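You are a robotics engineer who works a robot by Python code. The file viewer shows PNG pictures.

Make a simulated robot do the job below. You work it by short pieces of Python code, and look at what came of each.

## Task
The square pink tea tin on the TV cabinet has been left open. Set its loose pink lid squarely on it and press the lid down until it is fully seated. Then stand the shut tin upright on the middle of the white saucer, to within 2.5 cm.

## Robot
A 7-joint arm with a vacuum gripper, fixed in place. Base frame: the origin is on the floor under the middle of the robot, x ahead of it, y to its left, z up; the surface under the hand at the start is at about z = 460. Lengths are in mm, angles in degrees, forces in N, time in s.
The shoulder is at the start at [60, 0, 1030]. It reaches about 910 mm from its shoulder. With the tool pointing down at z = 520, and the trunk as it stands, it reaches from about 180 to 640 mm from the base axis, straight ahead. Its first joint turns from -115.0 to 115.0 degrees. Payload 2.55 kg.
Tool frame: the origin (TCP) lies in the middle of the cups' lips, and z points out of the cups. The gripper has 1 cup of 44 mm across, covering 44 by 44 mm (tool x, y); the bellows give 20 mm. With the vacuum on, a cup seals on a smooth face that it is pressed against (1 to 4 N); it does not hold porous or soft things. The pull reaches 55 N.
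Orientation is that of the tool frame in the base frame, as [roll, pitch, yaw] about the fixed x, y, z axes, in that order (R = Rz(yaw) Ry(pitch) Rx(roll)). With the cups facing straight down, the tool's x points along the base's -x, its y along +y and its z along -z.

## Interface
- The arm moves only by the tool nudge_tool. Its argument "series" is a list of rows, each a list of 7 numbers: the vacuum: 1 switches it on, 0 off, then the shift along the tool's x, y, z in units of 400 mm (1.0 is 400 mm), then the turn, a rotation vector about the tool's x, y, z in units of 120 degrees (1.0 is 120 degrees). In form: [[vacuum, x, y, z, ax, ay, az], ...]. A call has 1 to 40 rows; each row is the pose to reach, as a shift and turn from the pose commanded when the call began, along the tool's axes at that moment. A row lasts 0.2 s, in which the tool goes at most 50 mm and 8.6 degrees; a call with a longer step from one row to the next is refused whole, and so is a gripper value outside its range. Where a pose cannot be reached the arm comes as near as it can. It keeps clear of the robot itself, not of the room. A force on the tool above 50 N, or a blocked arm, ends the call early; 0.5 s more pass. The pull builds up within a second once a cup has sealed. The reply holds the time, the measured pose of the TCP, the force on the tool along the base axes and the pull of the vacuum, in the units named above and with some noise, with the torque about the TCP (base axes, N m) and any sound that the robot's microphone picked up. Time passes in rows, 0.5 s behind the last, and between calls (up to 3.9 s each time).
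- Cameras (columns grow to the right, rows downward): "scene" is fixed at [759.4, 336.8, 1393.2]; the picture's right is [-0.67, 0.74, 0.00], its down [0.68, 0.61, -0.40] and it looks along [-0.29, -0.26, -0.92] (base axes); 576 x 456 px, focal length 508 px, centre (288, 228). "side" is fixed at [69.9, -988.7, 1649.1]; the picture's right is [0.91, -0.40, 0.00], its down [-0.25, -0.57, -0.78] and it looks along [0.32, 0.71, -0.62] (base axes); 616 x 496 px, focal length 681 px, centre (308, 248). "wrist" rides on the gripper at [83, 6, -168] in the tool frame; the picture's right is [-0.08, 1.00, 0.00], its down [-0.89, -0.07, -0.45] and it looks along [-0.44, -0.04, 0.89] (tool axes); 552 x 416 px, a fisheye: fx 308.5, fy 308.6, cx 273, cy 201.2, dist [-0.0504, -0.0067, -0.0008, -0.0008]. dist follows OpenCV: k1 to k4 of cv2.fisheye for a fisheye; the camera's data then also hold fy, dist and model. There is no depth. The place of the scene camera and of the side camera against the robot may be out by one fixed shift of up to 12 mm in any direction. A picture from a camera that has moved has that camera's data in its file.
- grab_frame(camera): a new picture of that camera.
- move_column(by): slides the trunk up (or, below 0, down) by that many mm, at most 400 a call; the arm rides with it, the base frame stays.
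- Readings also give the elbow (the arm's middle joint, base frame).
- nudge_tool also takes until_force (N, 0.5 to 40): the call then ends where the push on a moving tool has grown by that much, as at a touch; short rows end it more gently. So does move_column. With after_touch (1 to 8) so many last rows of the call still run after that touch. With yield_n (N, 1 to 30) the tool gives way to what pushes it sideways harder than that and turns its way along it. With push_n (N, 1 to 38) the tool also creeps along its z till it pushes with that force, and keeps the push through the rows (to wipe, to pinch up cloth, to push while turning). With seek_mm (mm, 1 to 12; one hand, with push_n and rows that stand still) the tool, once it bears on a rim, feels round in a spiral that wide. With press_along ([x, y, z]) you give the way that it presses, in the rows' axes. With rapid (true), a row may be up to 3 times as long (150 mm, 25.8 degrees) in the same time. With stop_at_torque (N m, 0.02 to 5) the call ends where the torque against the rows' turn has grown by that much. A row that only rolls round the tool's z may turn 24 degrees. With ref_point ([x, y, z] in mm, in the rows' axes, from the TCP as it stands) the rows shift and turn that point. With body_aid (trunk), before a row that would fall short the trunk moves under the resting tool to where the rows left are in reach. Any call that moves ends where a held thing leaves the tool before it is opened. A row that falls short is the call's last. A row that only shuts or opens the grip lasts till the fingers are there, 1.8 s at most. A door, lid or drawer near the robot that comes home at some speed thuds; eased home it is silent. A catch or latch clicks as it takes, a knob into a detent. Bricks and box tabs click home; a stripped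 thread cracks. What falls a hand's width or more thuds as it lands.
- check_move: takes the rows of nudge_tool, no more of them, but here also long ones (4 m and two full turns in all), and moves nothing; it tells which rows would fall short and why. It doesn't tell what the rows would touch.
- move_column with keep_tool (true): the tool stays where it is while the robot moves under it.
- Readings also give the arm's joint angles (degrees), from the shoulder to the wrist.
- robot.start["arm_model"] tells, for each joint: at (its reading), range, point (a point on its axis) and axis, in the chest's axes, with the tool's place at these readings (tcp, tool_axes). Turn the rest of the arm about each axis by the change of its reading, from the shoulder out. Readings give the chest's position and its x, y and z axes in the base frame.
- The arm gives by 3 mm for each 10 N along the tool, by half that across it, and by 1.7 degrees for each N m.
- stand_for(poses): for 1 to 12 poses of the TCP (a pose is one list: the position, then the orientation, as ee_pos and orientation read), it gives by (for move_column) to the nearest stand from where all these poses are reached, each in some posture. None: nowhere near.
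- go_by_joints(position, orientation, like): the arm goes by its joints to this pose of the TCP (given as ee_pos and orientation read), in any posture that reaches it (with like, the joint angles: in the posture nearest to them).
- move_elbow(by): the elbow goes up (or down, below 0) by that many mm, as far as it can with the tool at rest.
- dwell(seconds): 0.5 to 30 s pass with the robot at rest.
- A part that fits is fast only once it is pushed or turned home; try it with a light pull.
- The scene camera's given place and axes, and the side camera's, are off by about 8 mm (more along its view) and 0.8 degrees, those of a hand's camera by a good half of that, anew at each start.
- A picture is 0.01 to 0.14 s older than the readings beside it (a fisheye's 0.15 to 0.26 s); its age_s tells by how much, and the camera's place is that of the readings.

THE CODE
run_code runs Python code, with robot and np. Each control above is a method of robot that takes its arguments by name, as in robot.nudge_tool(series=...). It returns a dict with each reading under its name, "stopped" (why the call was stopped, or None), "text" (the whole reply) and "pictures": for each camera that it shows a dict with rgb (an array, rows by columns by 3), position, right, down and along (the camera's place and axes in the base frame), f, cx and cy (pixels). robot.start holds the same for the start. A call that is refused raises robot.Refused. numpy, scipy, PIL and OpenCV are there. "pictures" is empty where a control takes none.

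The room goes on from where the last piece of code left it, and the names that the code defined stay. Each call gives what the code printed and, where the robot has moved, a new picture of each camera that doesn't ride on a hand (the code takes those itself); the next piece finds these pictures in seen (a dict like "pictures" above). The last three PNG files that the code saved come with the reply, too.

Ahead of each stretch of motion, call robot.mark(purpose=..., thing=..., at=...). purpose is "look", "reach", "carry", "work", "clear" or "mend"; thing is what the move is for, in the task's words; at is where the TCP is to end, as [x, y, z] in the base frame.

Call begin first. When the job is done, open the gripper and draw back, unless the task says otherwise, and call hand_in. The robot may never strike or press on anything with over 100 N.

Request:
begin()

```text
The code runs in /workdir/runs/start0.
time_s: 0.0
ee_pos: [482.7, -232.1, 755.4]
orientation: [-179.9, -0.1, -180.0]
contact_force: [0.3, 0.5, -1.2]
moment: [0.01, -0.04, -0.01]
pull: 0.1
joint angles: [28.8, 33.2, 20.5, 81.3, 0.0, 45.0, -28.8]
elbow: [261.3, -111.8, 1226.2]
trunk travel left (down, up): [-582.0, 408.0]
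chest position: [2.0, 0.6, 1029.5]
chest axes: [[1.0, 0.0, -0.001], [0.0, 1.0, -0.0001], [0.001, 0.0001, 1.0]]
at 0 s; pictures: scene, side
```

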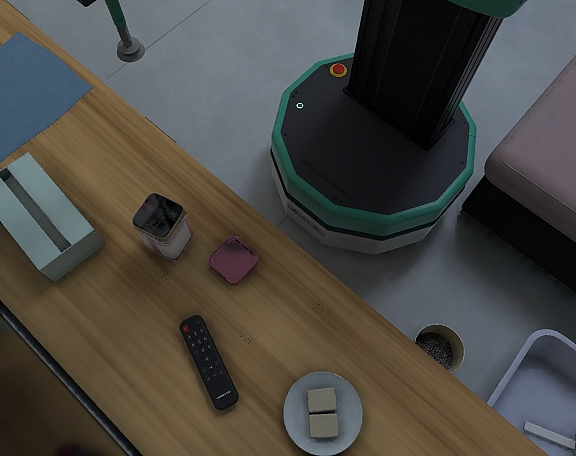

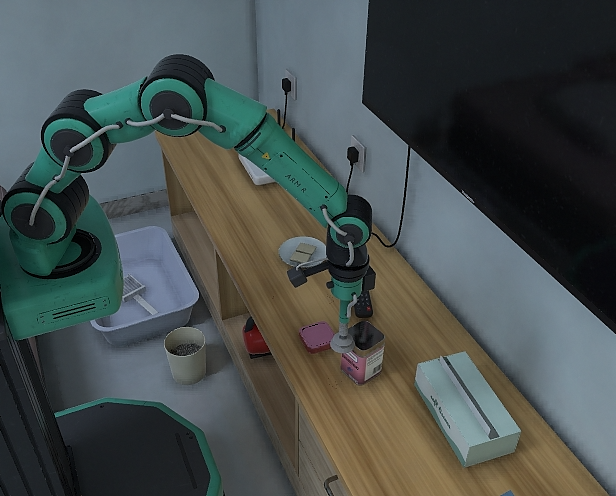

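```python
from PIL import Image
import cv2, json
print(robot.start.keys())
print(robot.start['text'])
print(robot.start['arm_model'])
P=robot.start['pictures']
for k,v in P.items(): print(k,{a:b for a,b in v.items() if a!='rgb'})
w=robot.grab_frame(camera='wrist')
print(w['text'])
W0=w['pictures']['wrist']
print({a:b for a,b in W0.items() if a!='rgb'})
def crop(p,box,s,name):
    im=Image.fromarray(p['rgb'] if isinstance(p,dict) else p).crop(box)
    im=im.resize((im.width*s,im.height*s),Image.BICUBIC); im.save(name)
crop(W0,(0,0,552,416),2,'w.png')
crop(P['scene'],(110,170,390,456),4,'a.png')
crop(P['side'],(260,220,410,400),6,'b.png')
```

```text
dict_keys(['stopped', 'text', 'time_s', 'ee_pos', 'orientation', 'contact_force', 'moment', 'pull', 'joint angles', 'elbow', 'trunk travel left (down, up)', 'chest position', 'chest axes', 'pictures', 'arm_model'])
time_s: 0.0
ee_pos: [482.7, -232.1, 755.4]
orientation: [-179.9, -0.1, -180.0]
contact_force: [0.3, 0.5, -1.2]
moment: [0.01, -0.04, -0.01]
pull: 0.1
joint angles: [28.8, 33.2, 20.5, 81.3, 0.0, 45.0, -28.8]
elbow: [261.3, -111.8, 1226.2]
trunk travel left (down, up): [-582.0, 408.0]
chest position: [2.0, 0.6, 1029.5]
chest axes: [[1.0, 0.0, -0.001], [0.0, 1.0, -0.0001], [0.001, 0.0001, 1.0]]
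{'at': [28.79, 33.2, 20.53, 81.26, 0.0, 45.01, -28.79], 'range': [[-112.0, 112.0], [-18.0, 155.0], [-26.0, 95.0], [2.0, 147.0], [-164.0, 164.0], [-115.0, 55.0], [-172.0, 172.0]], 'point': [[59.1, -0.1, -99.7], [59.0, -0.1, 0.3], [134.1, -41.5, 131.6], [263.4, -112.7, 195.7], [348.4, -159.3, 149.5], [481.8, -232.5, -2.4], [481.9, -232.5, -72.4]], 'axis': [[0.001, 0.0001, -1.0], [0.4817, 0.8764, 0.0006], [0.4817, 0.8764, 0.0006], [0.4817, 0.8764, 0.0006], [0.6205, -0.3406, -0.7063], [0.4816, 0.8764, 0.0006], [0.001, 0.0001, -1.0]], 'slides': [False, False, False, False, False, False, False], 'tcp': [482.1, -232.5, -275.4], 'tool_axes': [[-1.0, 0.0, -0.001], [0.0, 1.0, 0.0001], [0.001, 0.0001, -1.0]]}
scene {'position': array([ 759.4,  336.8, 1393.2]), 'right': array([-0.6679,  0.7443,  0.    ]), 'down': array([ 0.6837,  0.6136, -0.395 ]), 'along': array([-0.294 , -0.2638, -0.9187]), 'f': 508.2, 'cx': 288.0, 'cy': 228.0, 'age_s': 0.104}
wrist {'position': array([ 401.7, -226.1,  920.9]), 'right': array([ 7.680e-02,  9.971e-01, -1.000e-04]), 'down': array([ 0.893 , -0.0688,  0.4448]), 'along': array([ 0.4435, -0.0342, -0.8956]), 'f': 308.5, 'cx': 273.0, 'cy': 201.2, 'fy': 308.6, 'dist': array([-0.0504, -0.0067, -0.0008, -0.0008]), 'model': 'fisheye', 'age_s': 0.179}
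side {'position': array([  69.9, -988.7, 1649.1]), 'right': array([ 0.9149, -0.4038,  0.    ]), 'down': array([-0.2522, -0.5713, -0.781 ]), 'along': array([ 0.3154,  0.7145, -0.6245]), 'f': 681.4, 'cx': 308.0, 'cy': 248.0, 'age_s': 0.113}
taken
{'position': array([ 401.7, -226.1,  920.9]), 'right': array([ 7.680e-02,  9.971e-01, -1.000e-04]), 'down': array([ 0.893 , -0.0688,  0.4448]), 'along': array([ 0.4435, -0.0342, -0.8956]), 'f': 308.5, 'cx': 273.0, 'cy': 201.2, 'fy': 308.6, 'dist': array([-0.0504, -0.0067, -0.0008, -0.0008]), 'model': 'fisheye', 'age_s': 0.179}
at 0 s; pictures: w.png, a.png, b.png
```

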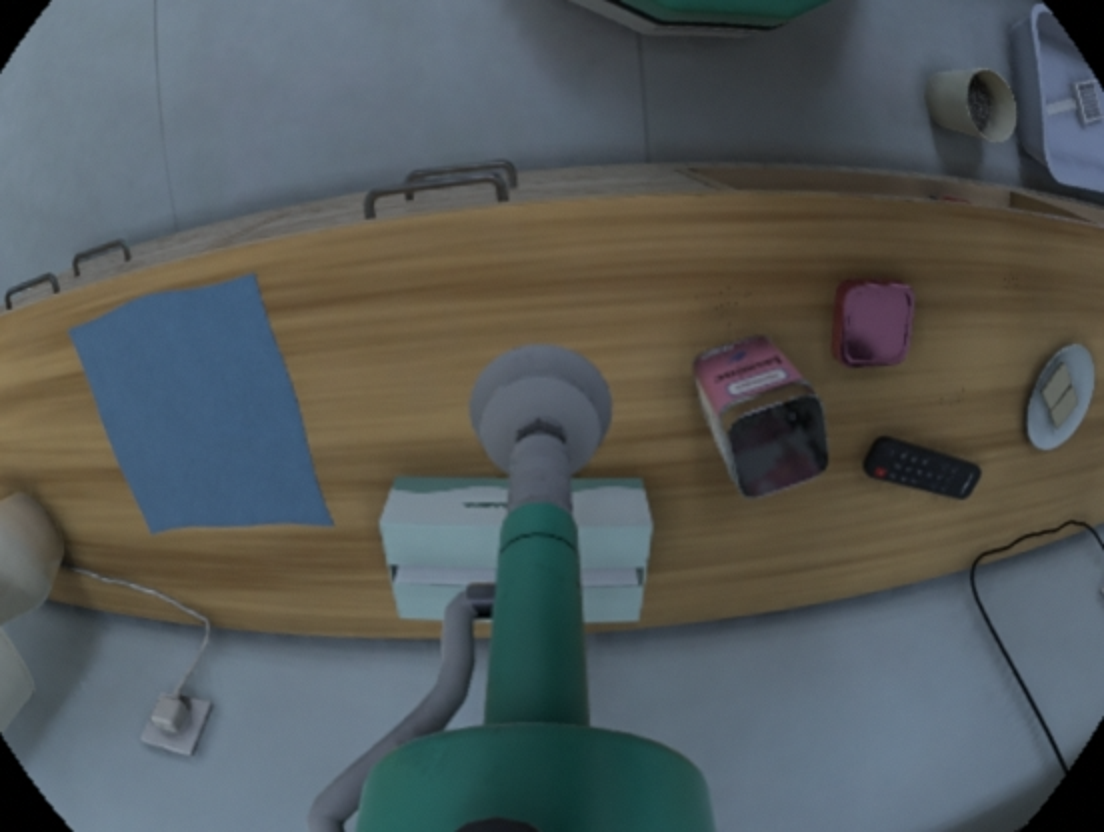

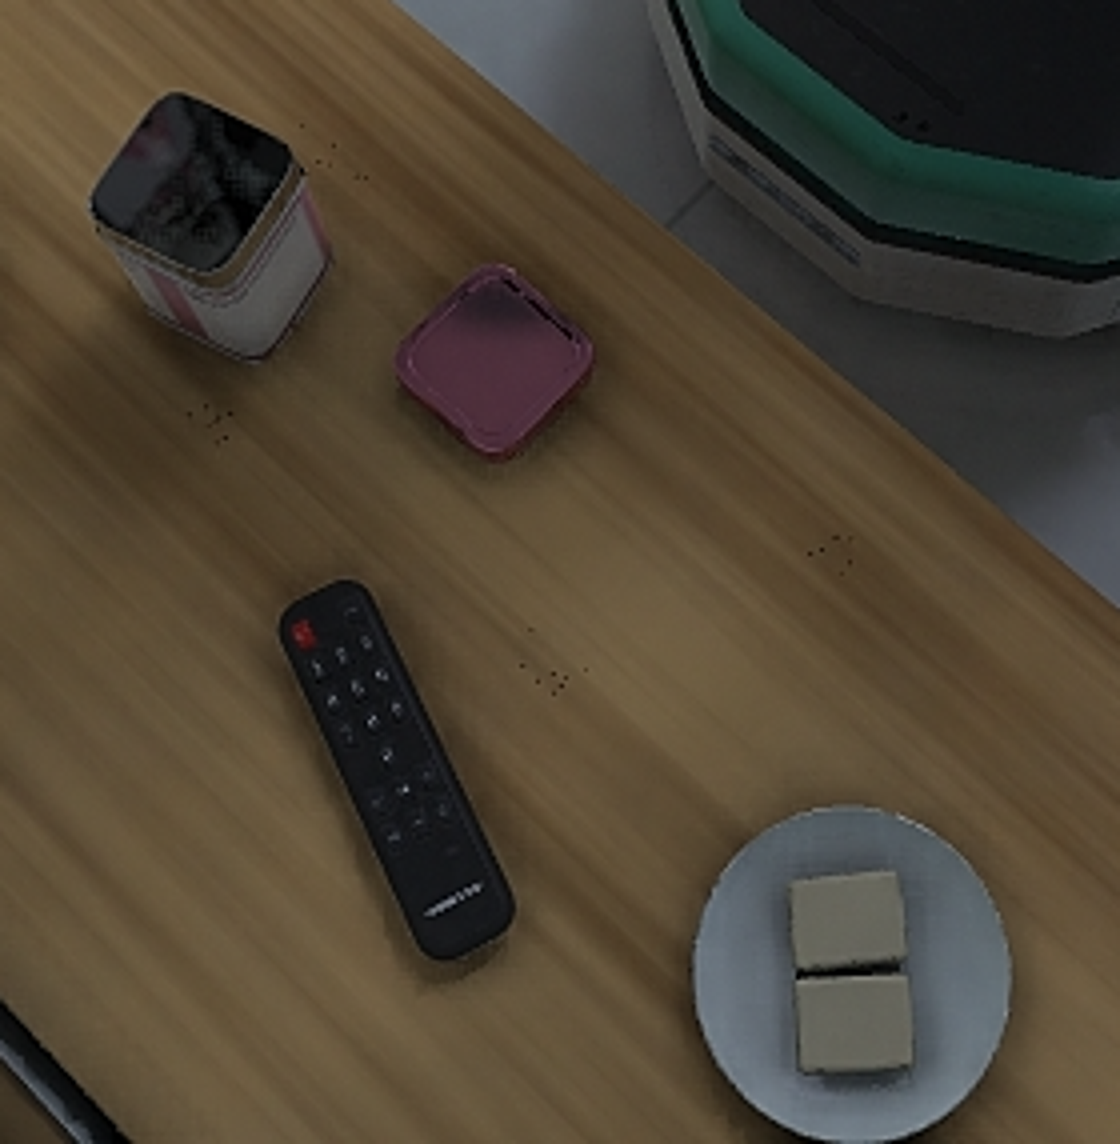

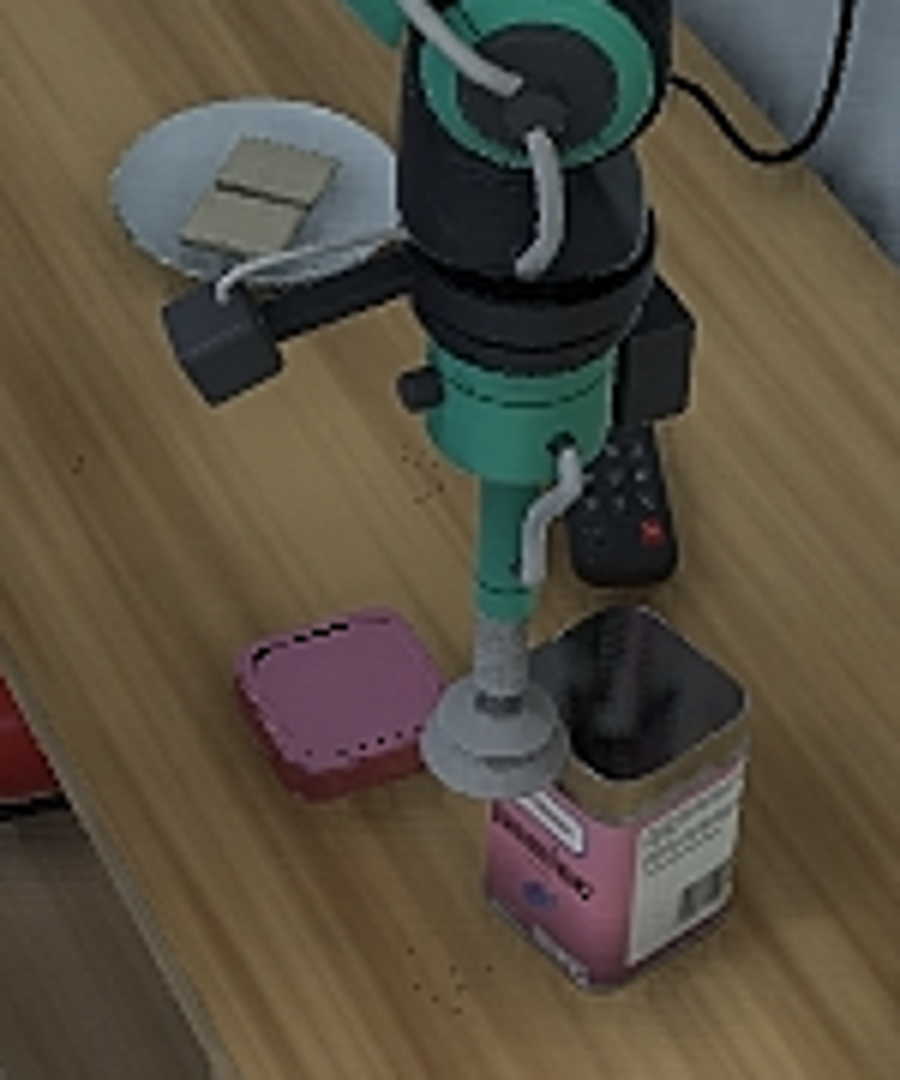

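```python
def avg(cam,n=8):
    L=[robot.grab_frame(camera=cam)['pictures'][cam] for i in range(n)]
    p=dict(L[-1]); p['rgb']=np.mean([l['rgb'].astype(float) for l in L],0).round().astype(np.uint8); return p
S0=avg('scene'); D0=avg('side'); W0=avg('wrist')
def bright(a,g=1.5): return np.clip(255*(a/255.)**(1/g),0,255).astype(np.uint8)
crop(bright(D0['rgb']),(0,0,616,496),2,'a.png')
crop(bright(S0['rgb']),(270,360,380,456),9,'b.png')
crop(bright(W0['rgb']),(400,100,552,300),6,'w.png')
```

```text
at 0 s; pictures: a.png, b.png, w.png
```

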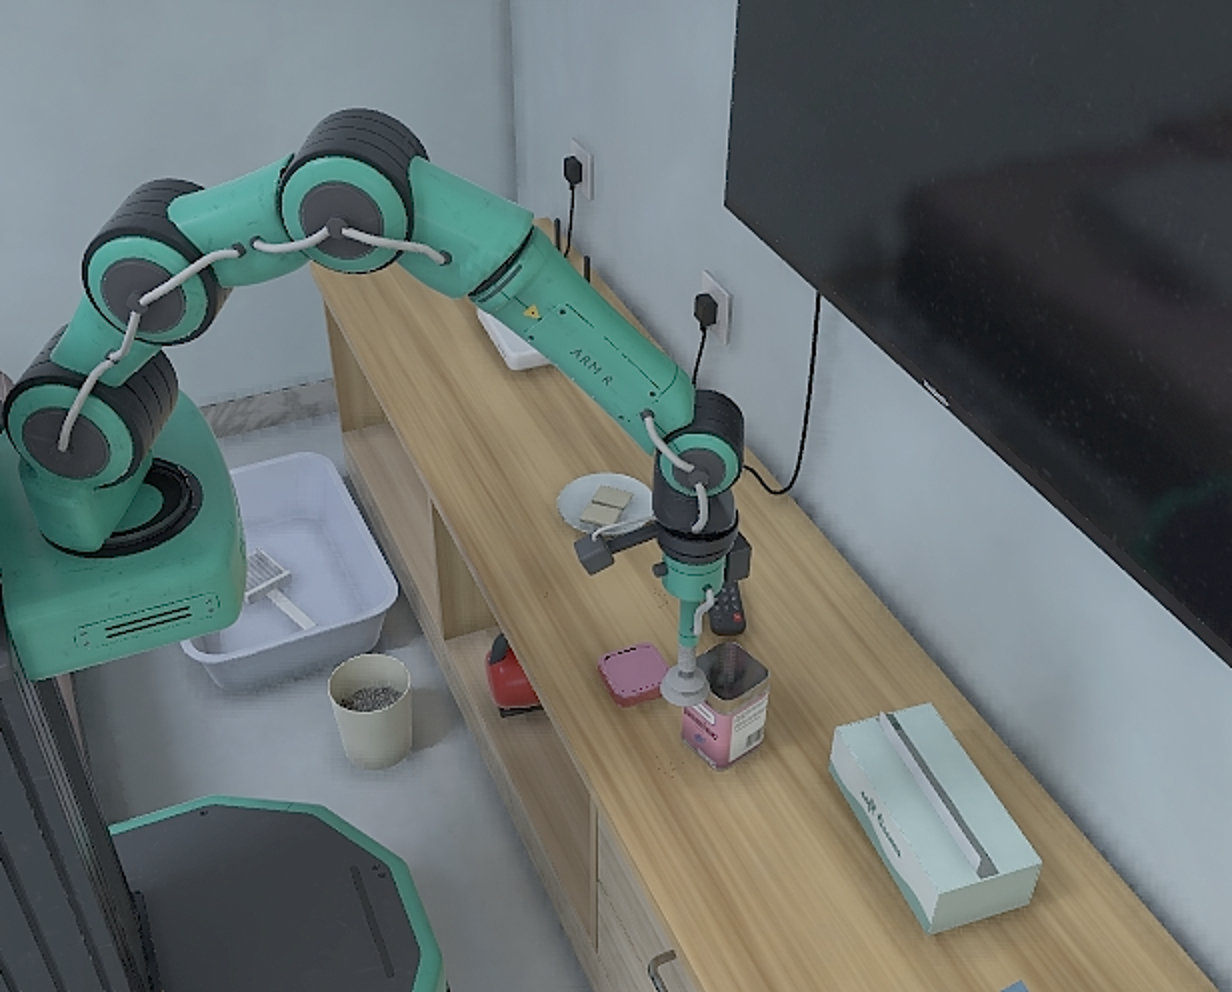

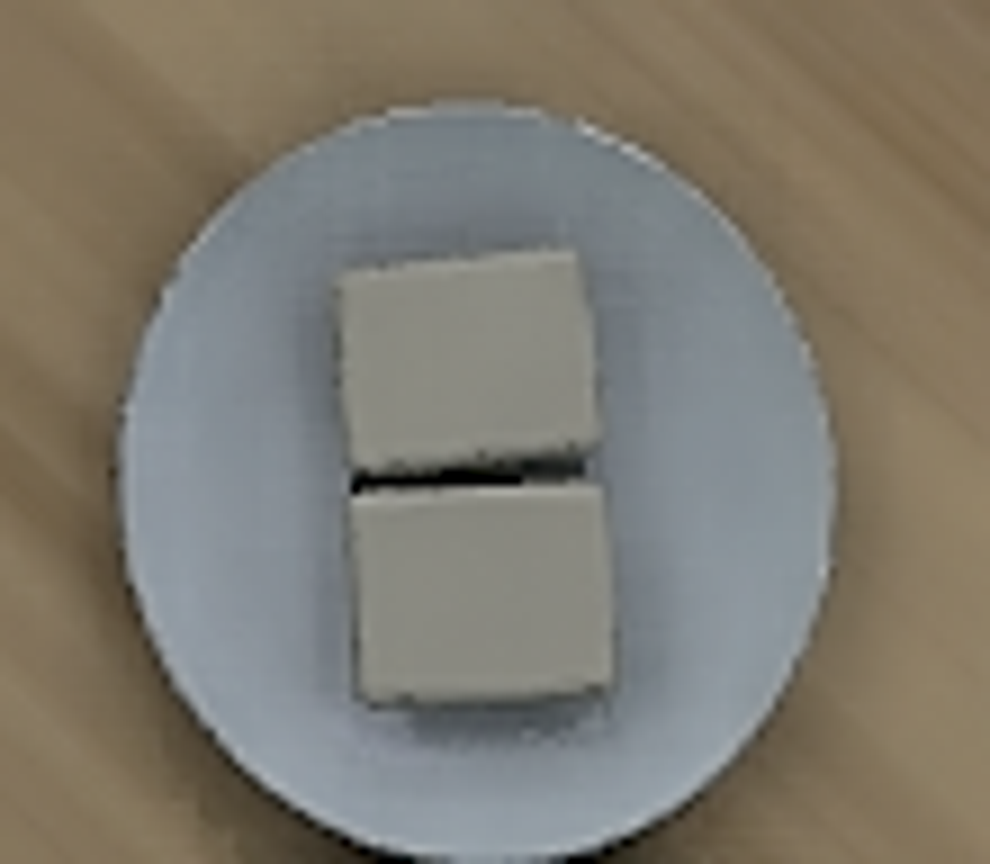

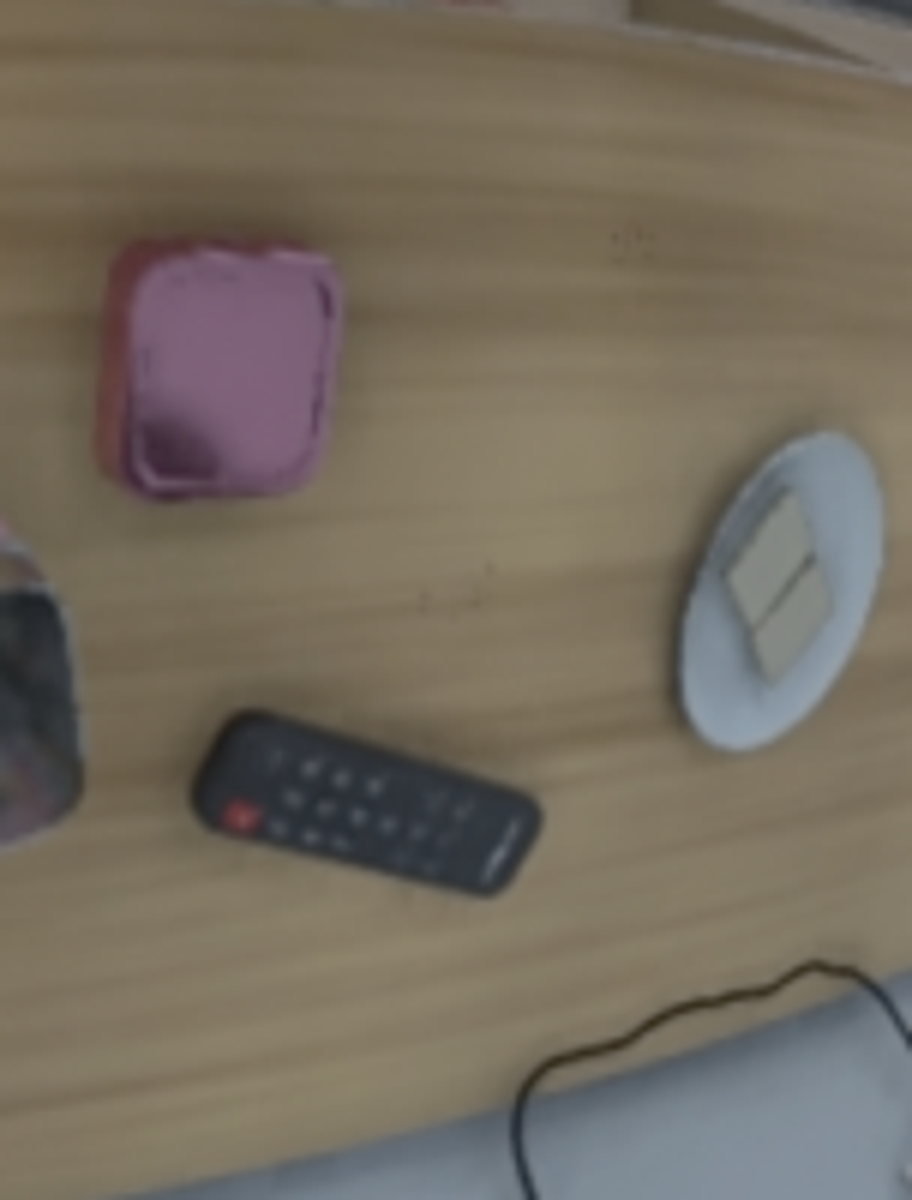

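```python
from scipy.spatial.transform import Rotation as Rot
from scipy.optimize import least_squares
def camR(p):
    R=np.array([p['right'],p['down'],p['along']],float)
    u,s,vt=np.linalg.svd(R); return u@vt
def proj(p,X):
    X=np.atleast_2d(X); c=(X-p['position'])@camR(p).T
    if p.get('model')=='fisheye':
        r=np.hypot(c[:,0],c[:,1]); th=np.arctan2(r,c[:,2]); k=p['dist']
        td=th*(1+k[0]*th**2+k[1]*th**4+k[2]*th**6+k[3]*th**8)
        s=td/np.maximum(r,1e-9)
        return np.c_[p['f']*c[:,0]*s+p['cx'],p['fy']*c[:,1]*s+p['cy']]
    return np.c_[p['f']*c[:,0]/c[:,2]+p['cx'],p['f']*c[:,1]/c[:,2]+p['cy']]
def ray(p,uv):
    uv=np.atleast_2d(np.array(uv,float))
    if p.get('model')=='fisheye':
        x=(uv[:,0]-p['cx'])/p['f']; y=(uv[:,1]-p['cy'])/p['fy']; td=np.hypot(x,y); th=td.copy(); k=p['dist']
        for i in range(30): th=td/(1+k[0]*th**2+k[1]*th**4+k[2]*th**6+k[3]*th**8)
        d=np.c_[np.sin(th)*x/np.maximum(td,1e-9),np.sin(th)*y/np.maximum(td,1e-9),np.cos(th)]
    else:
        d=np.c_[(uv[:,0]-p['cx'])/p['f'],(uv[:,1]-p['cy'])/p['f'],np.ones(len(uv))]
    d=d@camR(p); return d/np.linalg.norm(d,axis=1)[:,None]
def onz(p,uv,z):
    d=ray(p,uv); t=(z-p['position'][2])/d[:,2]; return p['position']+d*t[:,None]
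def tri(obs):
    A=np.zeros((3,3)); b=np.zeros(3)
    for p,uv in obs:
        d=ray(p,uv)[0]; M=np.eye(3)-np.outer(d,d); A+=M; b+=M@p['position']
    X=np.linalg.solve(A,b)
    return X.round(1),[ (proj(p,X)[0]-uv).round(1) for p,uv in obs]
np.set_printoptions(suppress=True,precision=2,linewidth=150)
tcp=np.array(robot.start['ee_pos'])
print('tcp',proj(S0,tcp),proj(D0,tcp),proj(W0,tcp))
print('lid',tri([(S0,(110+495/4,170+358/4)),(D0,(260+345/6,220+688/6)),(W0,(400+235/6,100+372/6))]))
print('tin',tri([(S0,(110+193/4,170+183/4)),(D0,(260+632/6,220+693/6)),(W0,(779/2,446/2))]))
print('saucer',tri([(S0,(110+852/4,170+975/4)),(D0,(260+262/6,220+192/6)),(W0,(400+782/6,100+590/6))]))
crop(bright(S0['rgb']),(120,180,270,295),8,'a.png')
crop(bright(D0['rgb']),(290,310,395,395),11,'b.png')
crop(bright(W0['rgb']),(330,125,470,260),8,'w.png')
```

```text
tcp [[139.64  49.97]] [[347.99 337.62]] [[273.42 199.74]]
lid (array([568.9,  45.5, 469.6]), [array([ 7.9, -2.6]), array([ 6.7, -1.3]), array([-2. , -1.4])])
tin (array([621.4, -82.2, 566.9]), [array([ 7.1, -1.7]), array([ 5.7, -1.8]), array([-2.4, -1.3])])
saucer (array([666.1, 354.1, 462.5]), [array([ 8.5, -3.7]), array([ 5.5, -0.7]), array([-1.1, -0.4])])
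at 0 s; pictures: a.png, b.png, w.png
```

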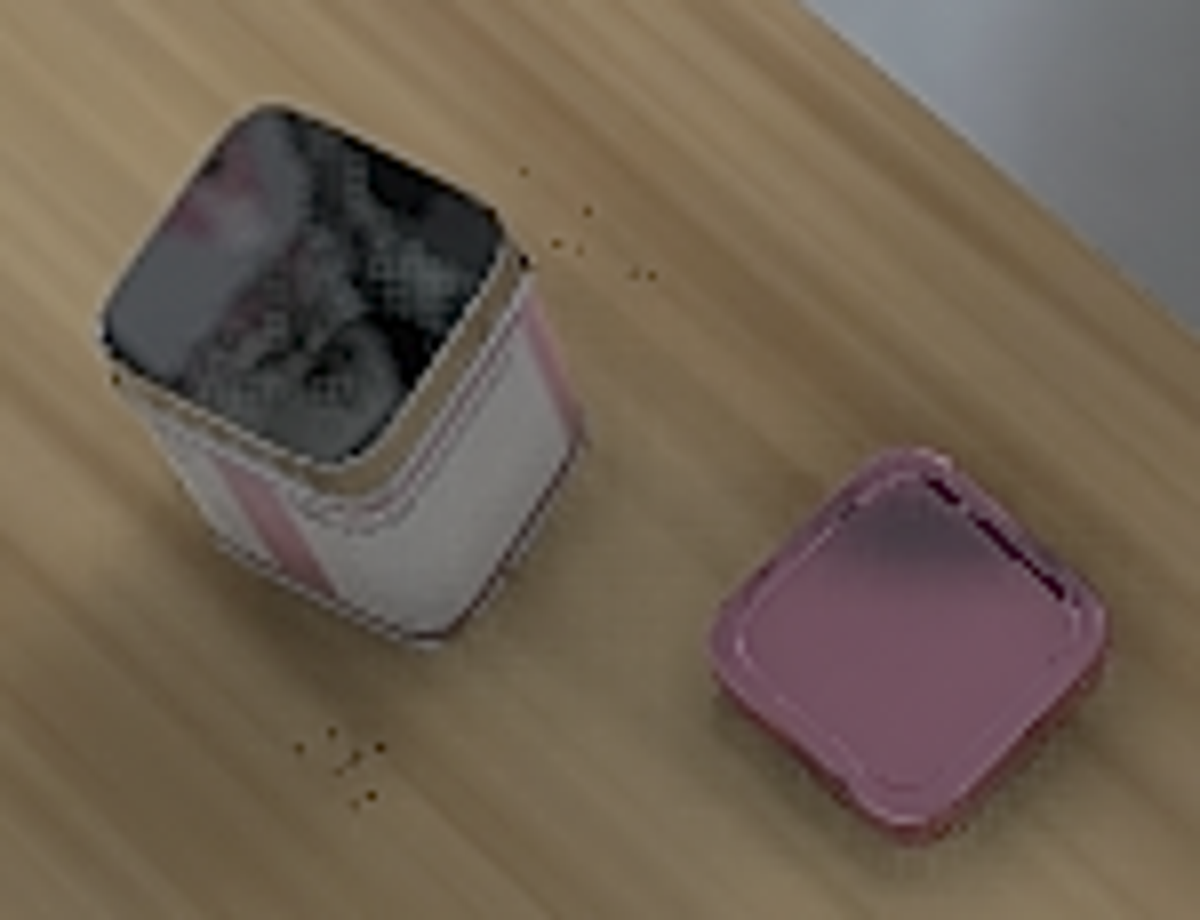

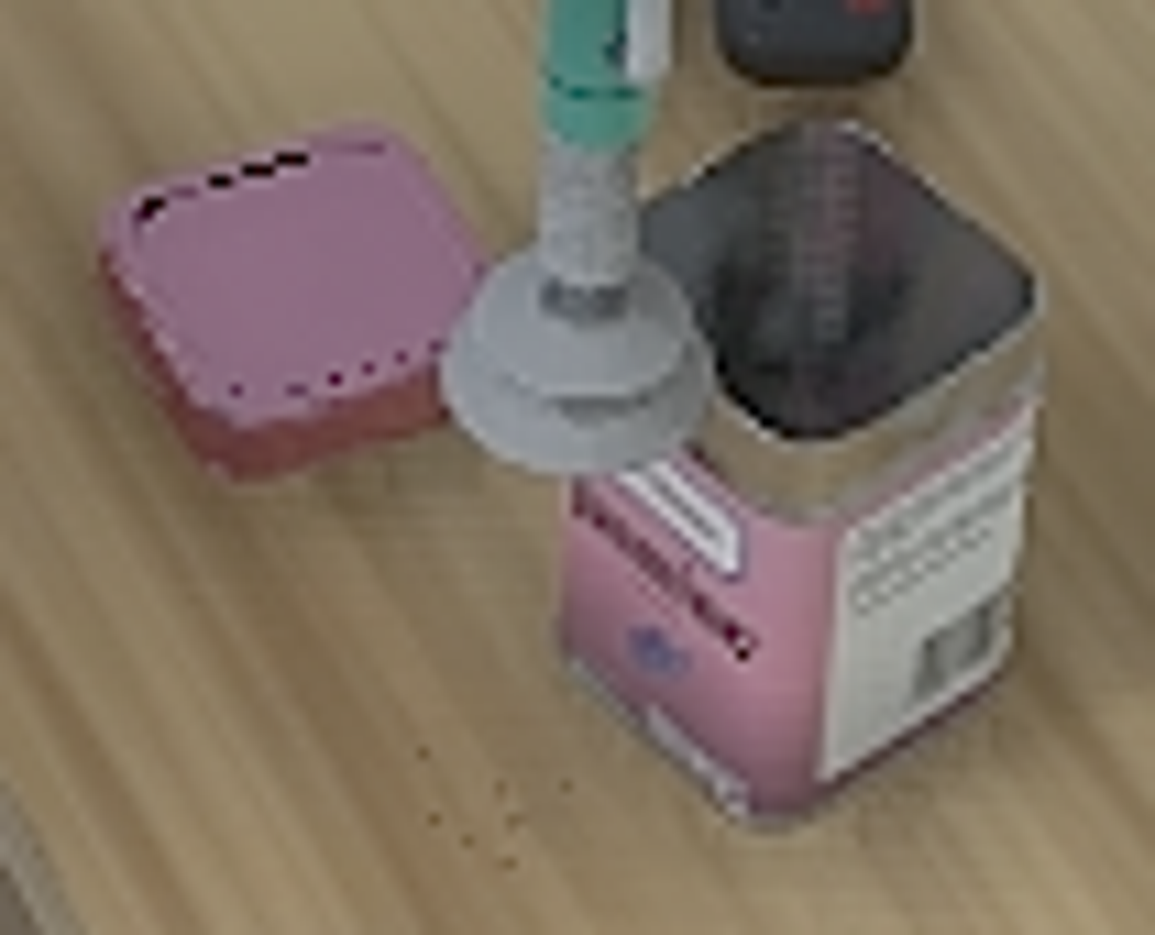

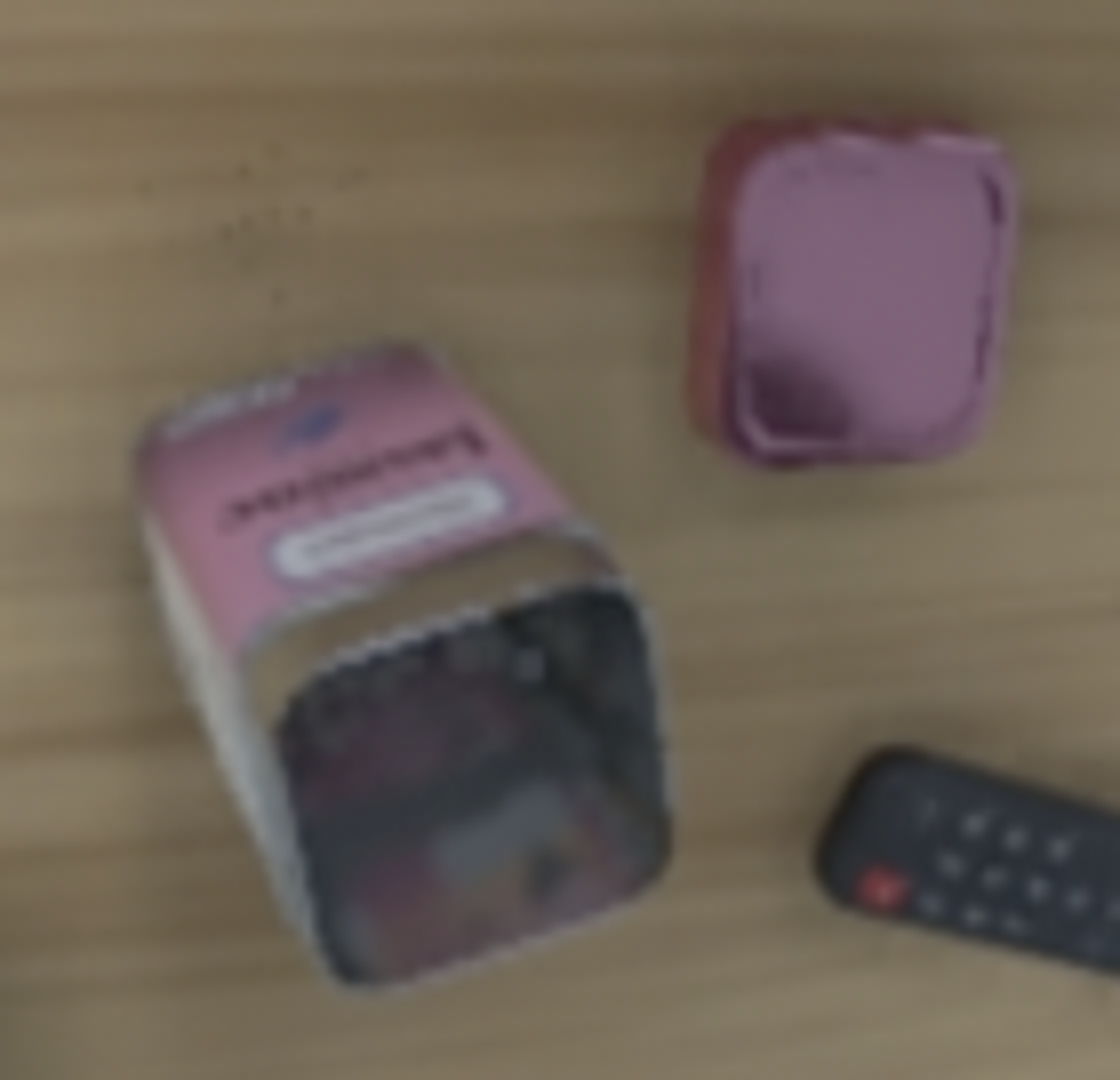

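```python
def c2p(pts,o,s): return (np.array(pts,float))/s+np.array(o)-0.5
print('tin scene',onz(S0,c2p([(103,322),(225,140),(290,107),(480,205),(503,250),(385,425),(300,460),(125,365)],(120,180),8),570))
print('lid scene',onz(S0,c2p([(722,605),(865,467),(950,465),(1095,595),(1100,650),(955,800),(865,808),(722,678)],(120,180),8),478))
print('tin wrist',onz(W0,c2p([(320,675),(560,585),(645,630),(670,840),(630,900),(400,985),(320,950),(277,760)],(330,125),8),570))
print('lid wrist',onz(W0,c2p([(800,140),(970,140),(1020,200),(1000,410),(940,460),(790,468),(728,410),(735,210)],(330,125),8),478))
# TV bottom edge
def plane(p,a,b):
    n=np.cross(ray(p,a)[0],ray(p,b)[0]); n/=np.linalg.norm(n); return n,n@p['position']
n1,d1=plane(S0,(0,301),(142,455)); n2,d2=plane(D0,(363,103),(615,333))
for y in(-200,0,400): print('TV edge',np.linalg.solve(np.array([n1,n2,[0,1,0]]),[d1,d2,y]))
print('front edge',onz(S0,[(100,80),(490,405)],460))
poses=[[562,45,470,180,0,180],[562,45,620,180,0,180],[616,-85,630,180,0,195],[616,-85,560,180,0,195],[662,352,660,180,0,195],[662,352,570,180,0,195]]
print(robot.stand_for(poses=poses)['text'])
print(robot.stand_for(poses=poses+[[680,370,460,180,0,195]])['text'])
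```

```text
tin scene [[ 668.65 -115.89  570.  ]
 [ 620.25 -129.57  570.  ]
 [ 604.77 -124.85  570.  ]
 [ 592.94  -74.68  570.  ]
 [ 597.19  -62.69  570.  ]
 [ 643.75  -51.03  570.  ]
 [ 661.83  -58.75  570.  ]
 [ 672.32 -104.38  570.  ]]
lid scene [[608.78   0.18 478.  ]
 [560.47   0.6  478.  ]
 [546.29  15.61 478.  ]
 [547.25  64.93 478.  ]
 [556.62  75.4  478.  ]
 [606.52  75.65 478.  ]
 [622.03  61.3  478.  ]
 [621.78  13.35 478.  ]]
tin wrist [[ 596.79 -111.68  570.  ]
 [ 583.21  -68.64  570.  ]
 [ 593.16  -50.77  570.  ]
 [ 637.19  -38.8   570.  ]
 [ 649.52  -45.18  570.  ]
 [ 662.83  -90.28  570.  ]
 [ 653.07 -106.91  570.  ]
 [ 612.61 -118.27  570.  ]]
lid wrist [[532.69  21.14 478.  ]
 [532.51  65.86 478.  ]
 [546.    81.68 478.  ]
 [595.35  83.71 478.  ]
 [606.78  68.35 478.  ]
 [606.6   27.28 478.  ]
 [592.26   9.43 478.  ]
 [547.7    6.4  478.  ]]
TV edge [ 866.96 -200.    822.98]
TV edge [865.89   0.   824.49]
TV edge [863.74 400.   827.52]
front edge [[ 473.7  -496.73  460.  ]
 [ 475.5   553.9   460.  ]]
by: None
by: None
at 0 s; pictures: scene, side
```

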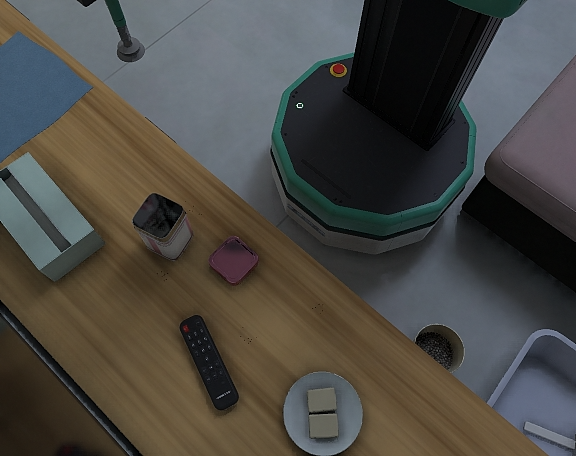

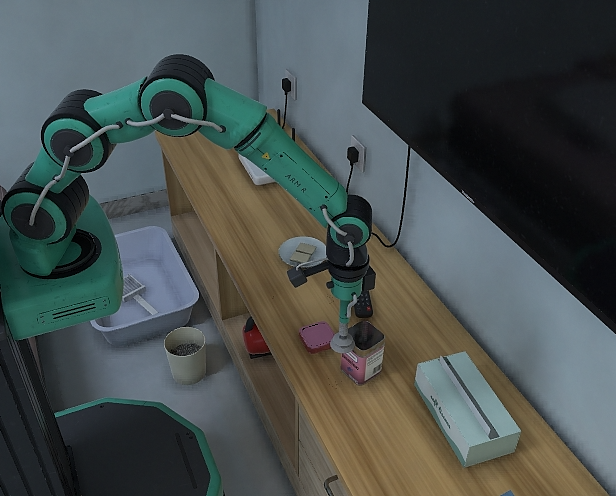

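```python
print(onz(S0,(322.6,413.2),478),onz(W0,(400+782/6-.5,100+590/6-.5),478),onz(D0,(260+262/6-.5,220+192/6-.5),478))
for p in poses: print(p,robot.stand_for(poses=[p])['text'])
print(robot.stand_for(poses=poses[:4])['text'])
sh=np.array([60,0.]); u=np.array([602,352.]); u/=np.linalg.norm(u)
for r in (600,620,630,640,650,660,680):
    q=sh+u*r
    print(r,q,robot.stand_for(poses=[[q[0],q[1],585,180,0,195]])['text'])
```

```text
[[681.63 345.82 478.  ]] [[657.15 337.02 478.  ]] [[643.04 342.5  478.  ]]
[562, 45, 470, 180, 0, 180] by: -200.0
[562, 45, 620, 180, 0, 180] by: -100.0
[616, -85, 630, 180, 0, 195] by: -100.0
[616, -85, 560, 180, 0, 195] by: -100.0
[662, 352, 660, 180, 0, 195] by: None
[662, 352, 570, 180, 0, 195] by: None
by: -100.0
600 [577.96 302.86] by: None
620 [595.22 312.95] by: None
630 [603.85 318.  ] by: None
640 [612.49 323.05] by: None
650 [621.12 328.1 ] by: None
660 [629.75 333.14] by: None
680 [647.02 343.24] by: None
at 0 s; pictures: scene, side
```

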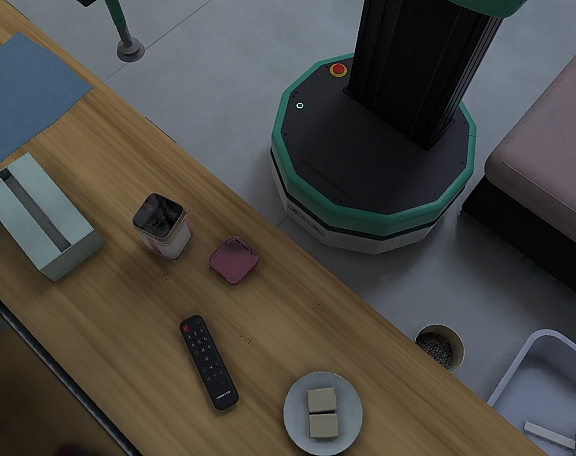

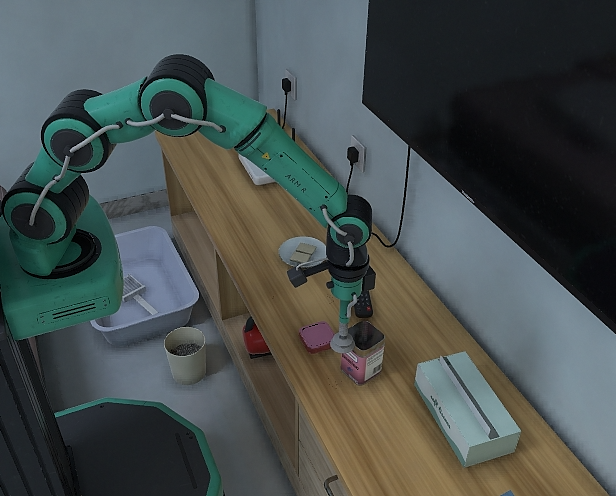

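```python
last=robot.start
def Rof(o): return Rot.from_euler('xyz',o,degrees=True)
def Rdown(yaw=0,lean=0,az=0):
    R=Rof([180,0,180+yaw])
    a=np.radians(az)
    return Rot.from_rotvec(np.radians(lean)*np.array([np.sin(a),-np.cos(a),0]))*R
cmdP=np.array(last['ee_pos']); cmdR=Rof(last['orientation'])
def row(v,p,R):
    return [v,*(cmdR.inv().apply(np.array(p,float)-cmdP)/400),*(np.degrees((cmdR.inv()*R).as_rotvec())/120)]
def fl(rows): return [[float(x) for x in r] for r in rows]
print(robot.check_move(series=fl([row(0,[567,45,560],Rdown()),row(0,[567,45,460],Rdown()),row(0,[567,45,620],Rdown()),row(0,[622,-80,620],Rdown(15)),row(0,[622,-80,540],Rdown(15))]))['text'])
for lean in (8,10,12,14):
    R=Rdown(15,lean,30); z=R.apply([0,0,1]); p=np.array([660,342,482])-115*z
    print(lean,z,p,robot.stand_for(poses=[[*map(float,p),*map(float,R.as_euler('xyz',degrees=True))]])['text'],robot.check_move(series=fl([row(0,p,R)]))['text'])
```

```text
every row is in reach
8 [ 0.12  0.07 -0.99] [646.14 334.   595.88] by: None would fall short: row 1 (row 1: joint 6 at its end (1 is at the shoulder); short by 36.0 mm and 1.0 degrees; no clear posture reaches the last pose from here; it does with the tool turned by [26.0, -15.0, 2.0] degrees about the base axes; with body_aid the robot looks for a place from which the rows are in reach)
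10 [ 0.15  0.09 -0.98] [642.71 332.02 595.25] by: None would fall short: row 1 (row 1: joint 6 at its end (1 is at the shoulder); short by 13.0 mm and 0.0 degrees; no clear posture reaches the last pose from here; it does with the tool turned by [4.0, -14.0, -1.0] degrees about the base axes; with body_aid the robot looks for a place from which the rows are in reach)
12 [ 0.18  0.1  -0.98] [639.29 330.05 594.49] by: None every row is in reach
14 [ 0.21  0.12 -0.97] [635.91 328.09 593.58] by: -100.0 every row is in reach
at 0 s; pictures: scene, side
```

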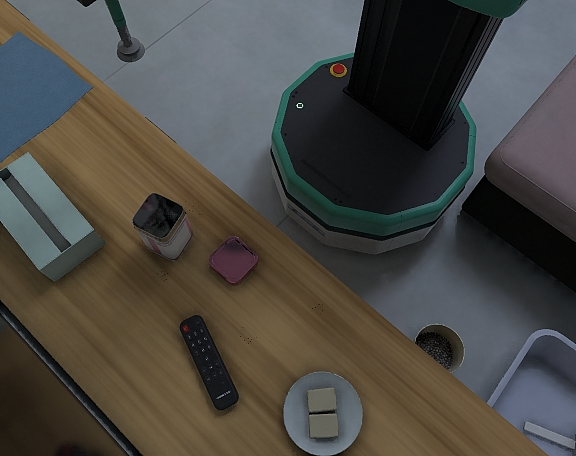

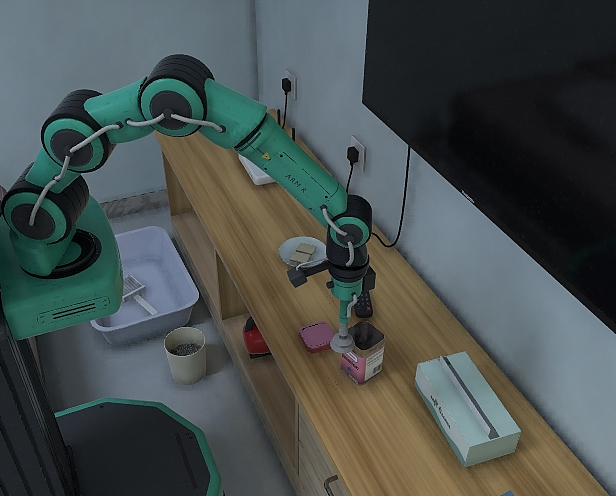

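```python
from scipy.spatial.transform import Slerp
from scipy.interpolate import CubicSpline, PchipInterpolator
def path_rows(v,pts,Rend=None,step=35,astep=6,nmin=3,Rs=None):
    P=np.array([cmdP]+[np.array(p,float) for p in pts])
    s=np.r_[0,np.cumsum(np.maximum(np.linalg.norm(np.diff(P,axis=0),axis=1),1e-3))]; L=s[-1]; s/=L
    f=PchipInterpolator(s,P) if len(P)>2 else (lambda t:P[0]+(P[1]-P[0])*t)
    if Rs is None:
        Rend=cmdR if Rend is None else Rend
        sl=Slerp([0,1],Rot.concatenate([cmdR,Rend]))
    else:
        Rend=Rs[-1]; sl=Slerp(s,Rot.concatenate([cmdR]+Rs))
    n=nmin
    while True:
        t=np.arange(0,n+1)/n; t=np.clip((1-np.cos(np.pi*t))/2,0,1)
        Q=np.array([f(x) for x in t]); RR=sl(t)
        if np.linalg.norm(np.diff(Q,axis=0),axis=1).max()<=step and np.degrees((RR[:-1].inv()*RR[1:]).magnitude()).max()<=astep: break
        n+=1
    return fl([row(v,Q[i],RR[i]) for i in range(1,n+1)]),P[-1],Rend
def go(v,pts,Rend=None,step=35,astep=6,nmin=3,Rs=None,**kw):
    global cmdP,cmdR,last
    rows,p,R=path_rows(v,pts,Rend,step,astep,nmin,Rs)
    last=robot.nudge_tool(series=rows,**kw); print(last['text'])
    if last['stopped'] or 'push_n' in kw: cmdP=np.array(last['ee_pos']); cmdR=R if Rend is None and Rs is None else Rof(last['orientation'])
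    else: cmdP=p.copy(); cmdR=R
    return last
robot.mark(purpose='reach',thing='pink lid',at=[567,45,478])
go(0,[[560,35,640]],Rdown())
W1=avg('wrist'); S1=avg('scene'); D1=avg('side'); L1=last
crop(bright(W1['rgb']),(0,0,552,416),2,'w.png')
crop(bright(W1['rgb']),(420,170,540,310),8,'a.png')
```

```text
time_s: 3.9
ee_pos: [560.2, 33.6, 639.6]
orientation: [-179.8, -0.1, -180.0]
contact_force: [-0.7, -0.2, 0.2]
moment: [-0.02, -0.02, 0.02]
pull: 0.1
joint angles: [-3.8, 50.2, 22.5, 70.1, 0.0, 37.3, 3.8]
elbow: [340.1, 19.3, 1142.3]
joints allow a turn about the tool's z of: [160.0, -170.0]
trunk travel left (down, up): [-582.0, 408.0]
chest position: [1.9, 0.7, 1029.5]
chest axes: [[1.0, 0.0, -0.0014], [0.0, 1.0, -0.0012], [0.0014, 0.0012, 1.0]]
at 4 s; pictures: scene, side, w.png, a.png
```

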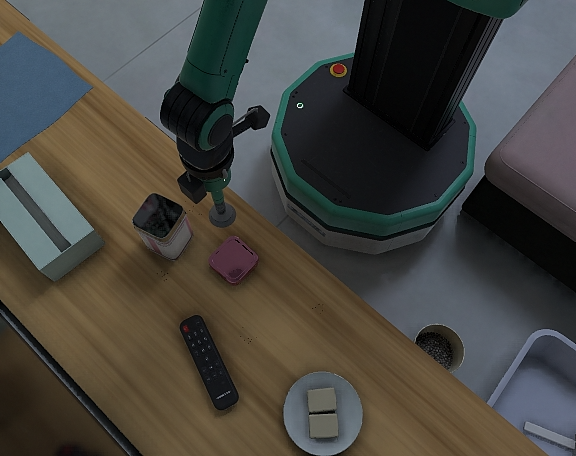

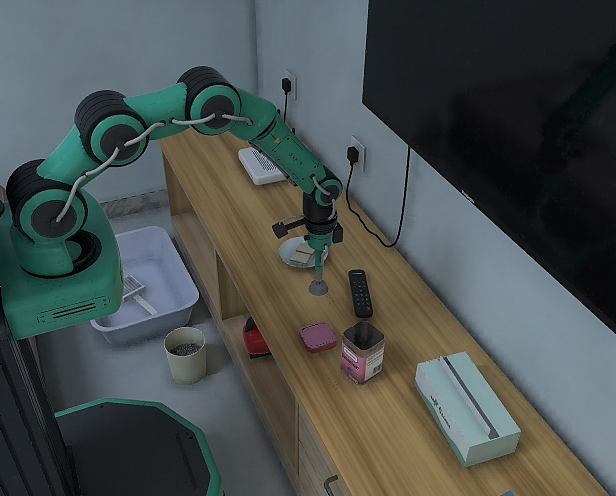

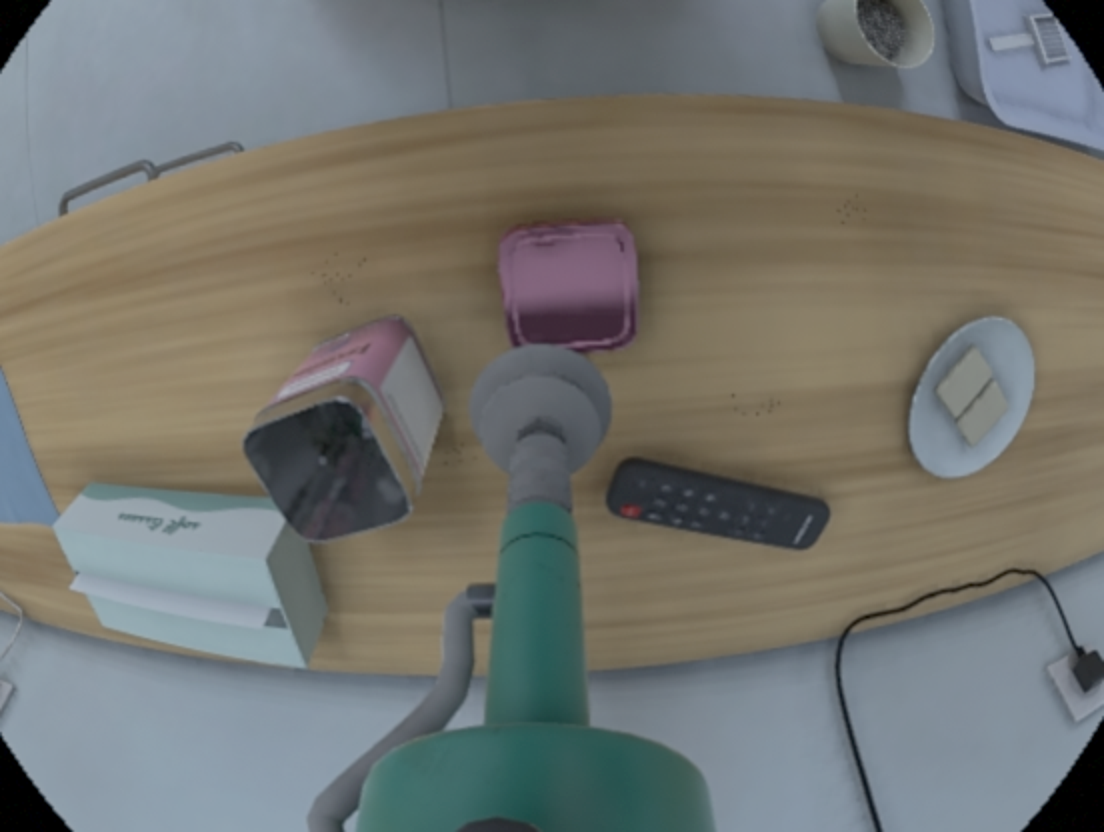

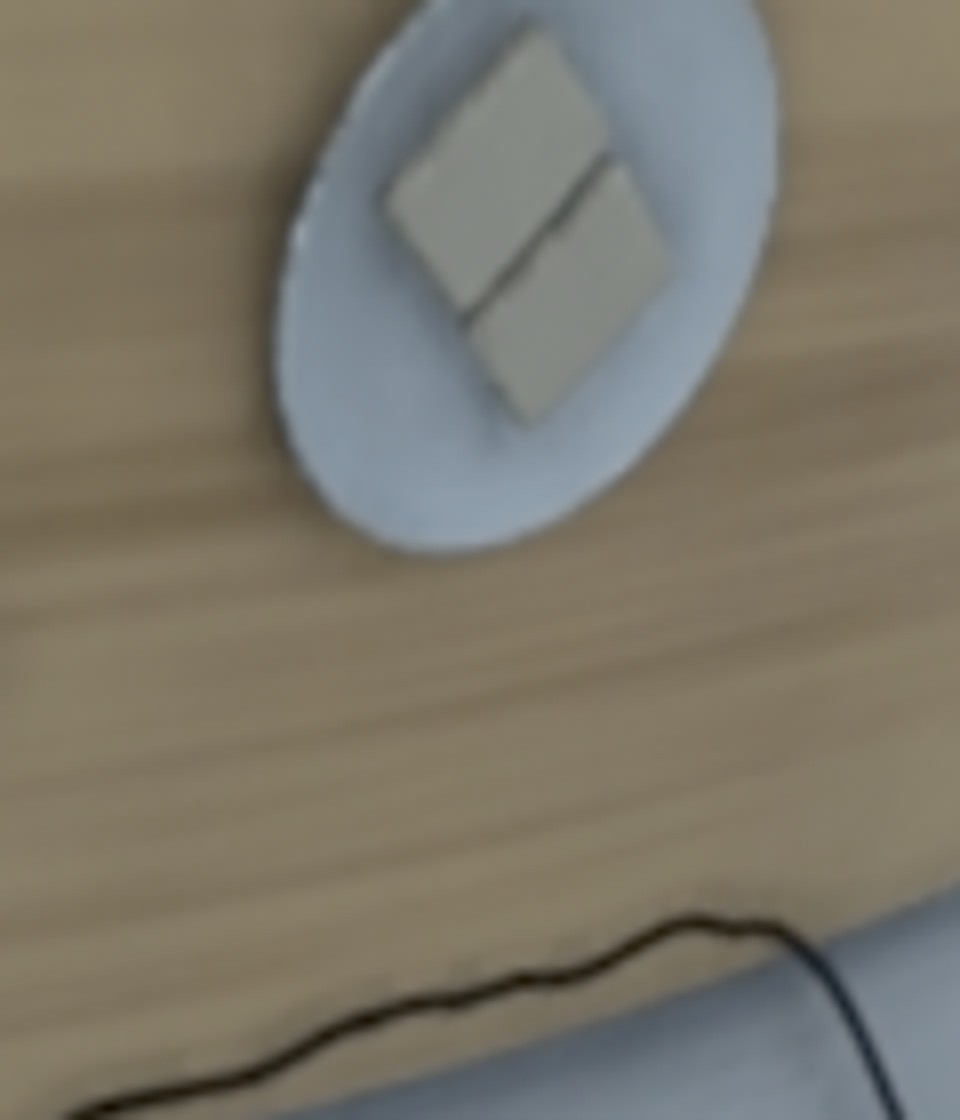

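```python
print({a:b for a,b in W1.items() if a!='rgb'})
crop(bright(W1['rgb']),(220,100,340,260),7,'w.png')
crop(bright(W1['rgb']),(110,120,235,280),7,'a.png')
crop(bright(D1['rgb']),(285,270,395,395),9,'b.png')
```

```text
{'position': array([479.7,  41.3, 807.4]), 'right': array([ 0.08,  1.  , -0.  ]), 'down': array([ 0.89, -0.07,  0.44]), 'along': array([ 0.44, -0.04, -0.9 ]), 'f': 308.5, 'cx': 273.0, 'cy': 201.2, 'fy': 308.6, 'dist': array([-0.05, -0.01, -0.  , -0.  ]), 'model': 'fisheye', 'age_s': 0.191}
at 4 s; pictures: w.png, a.png, b.png
```

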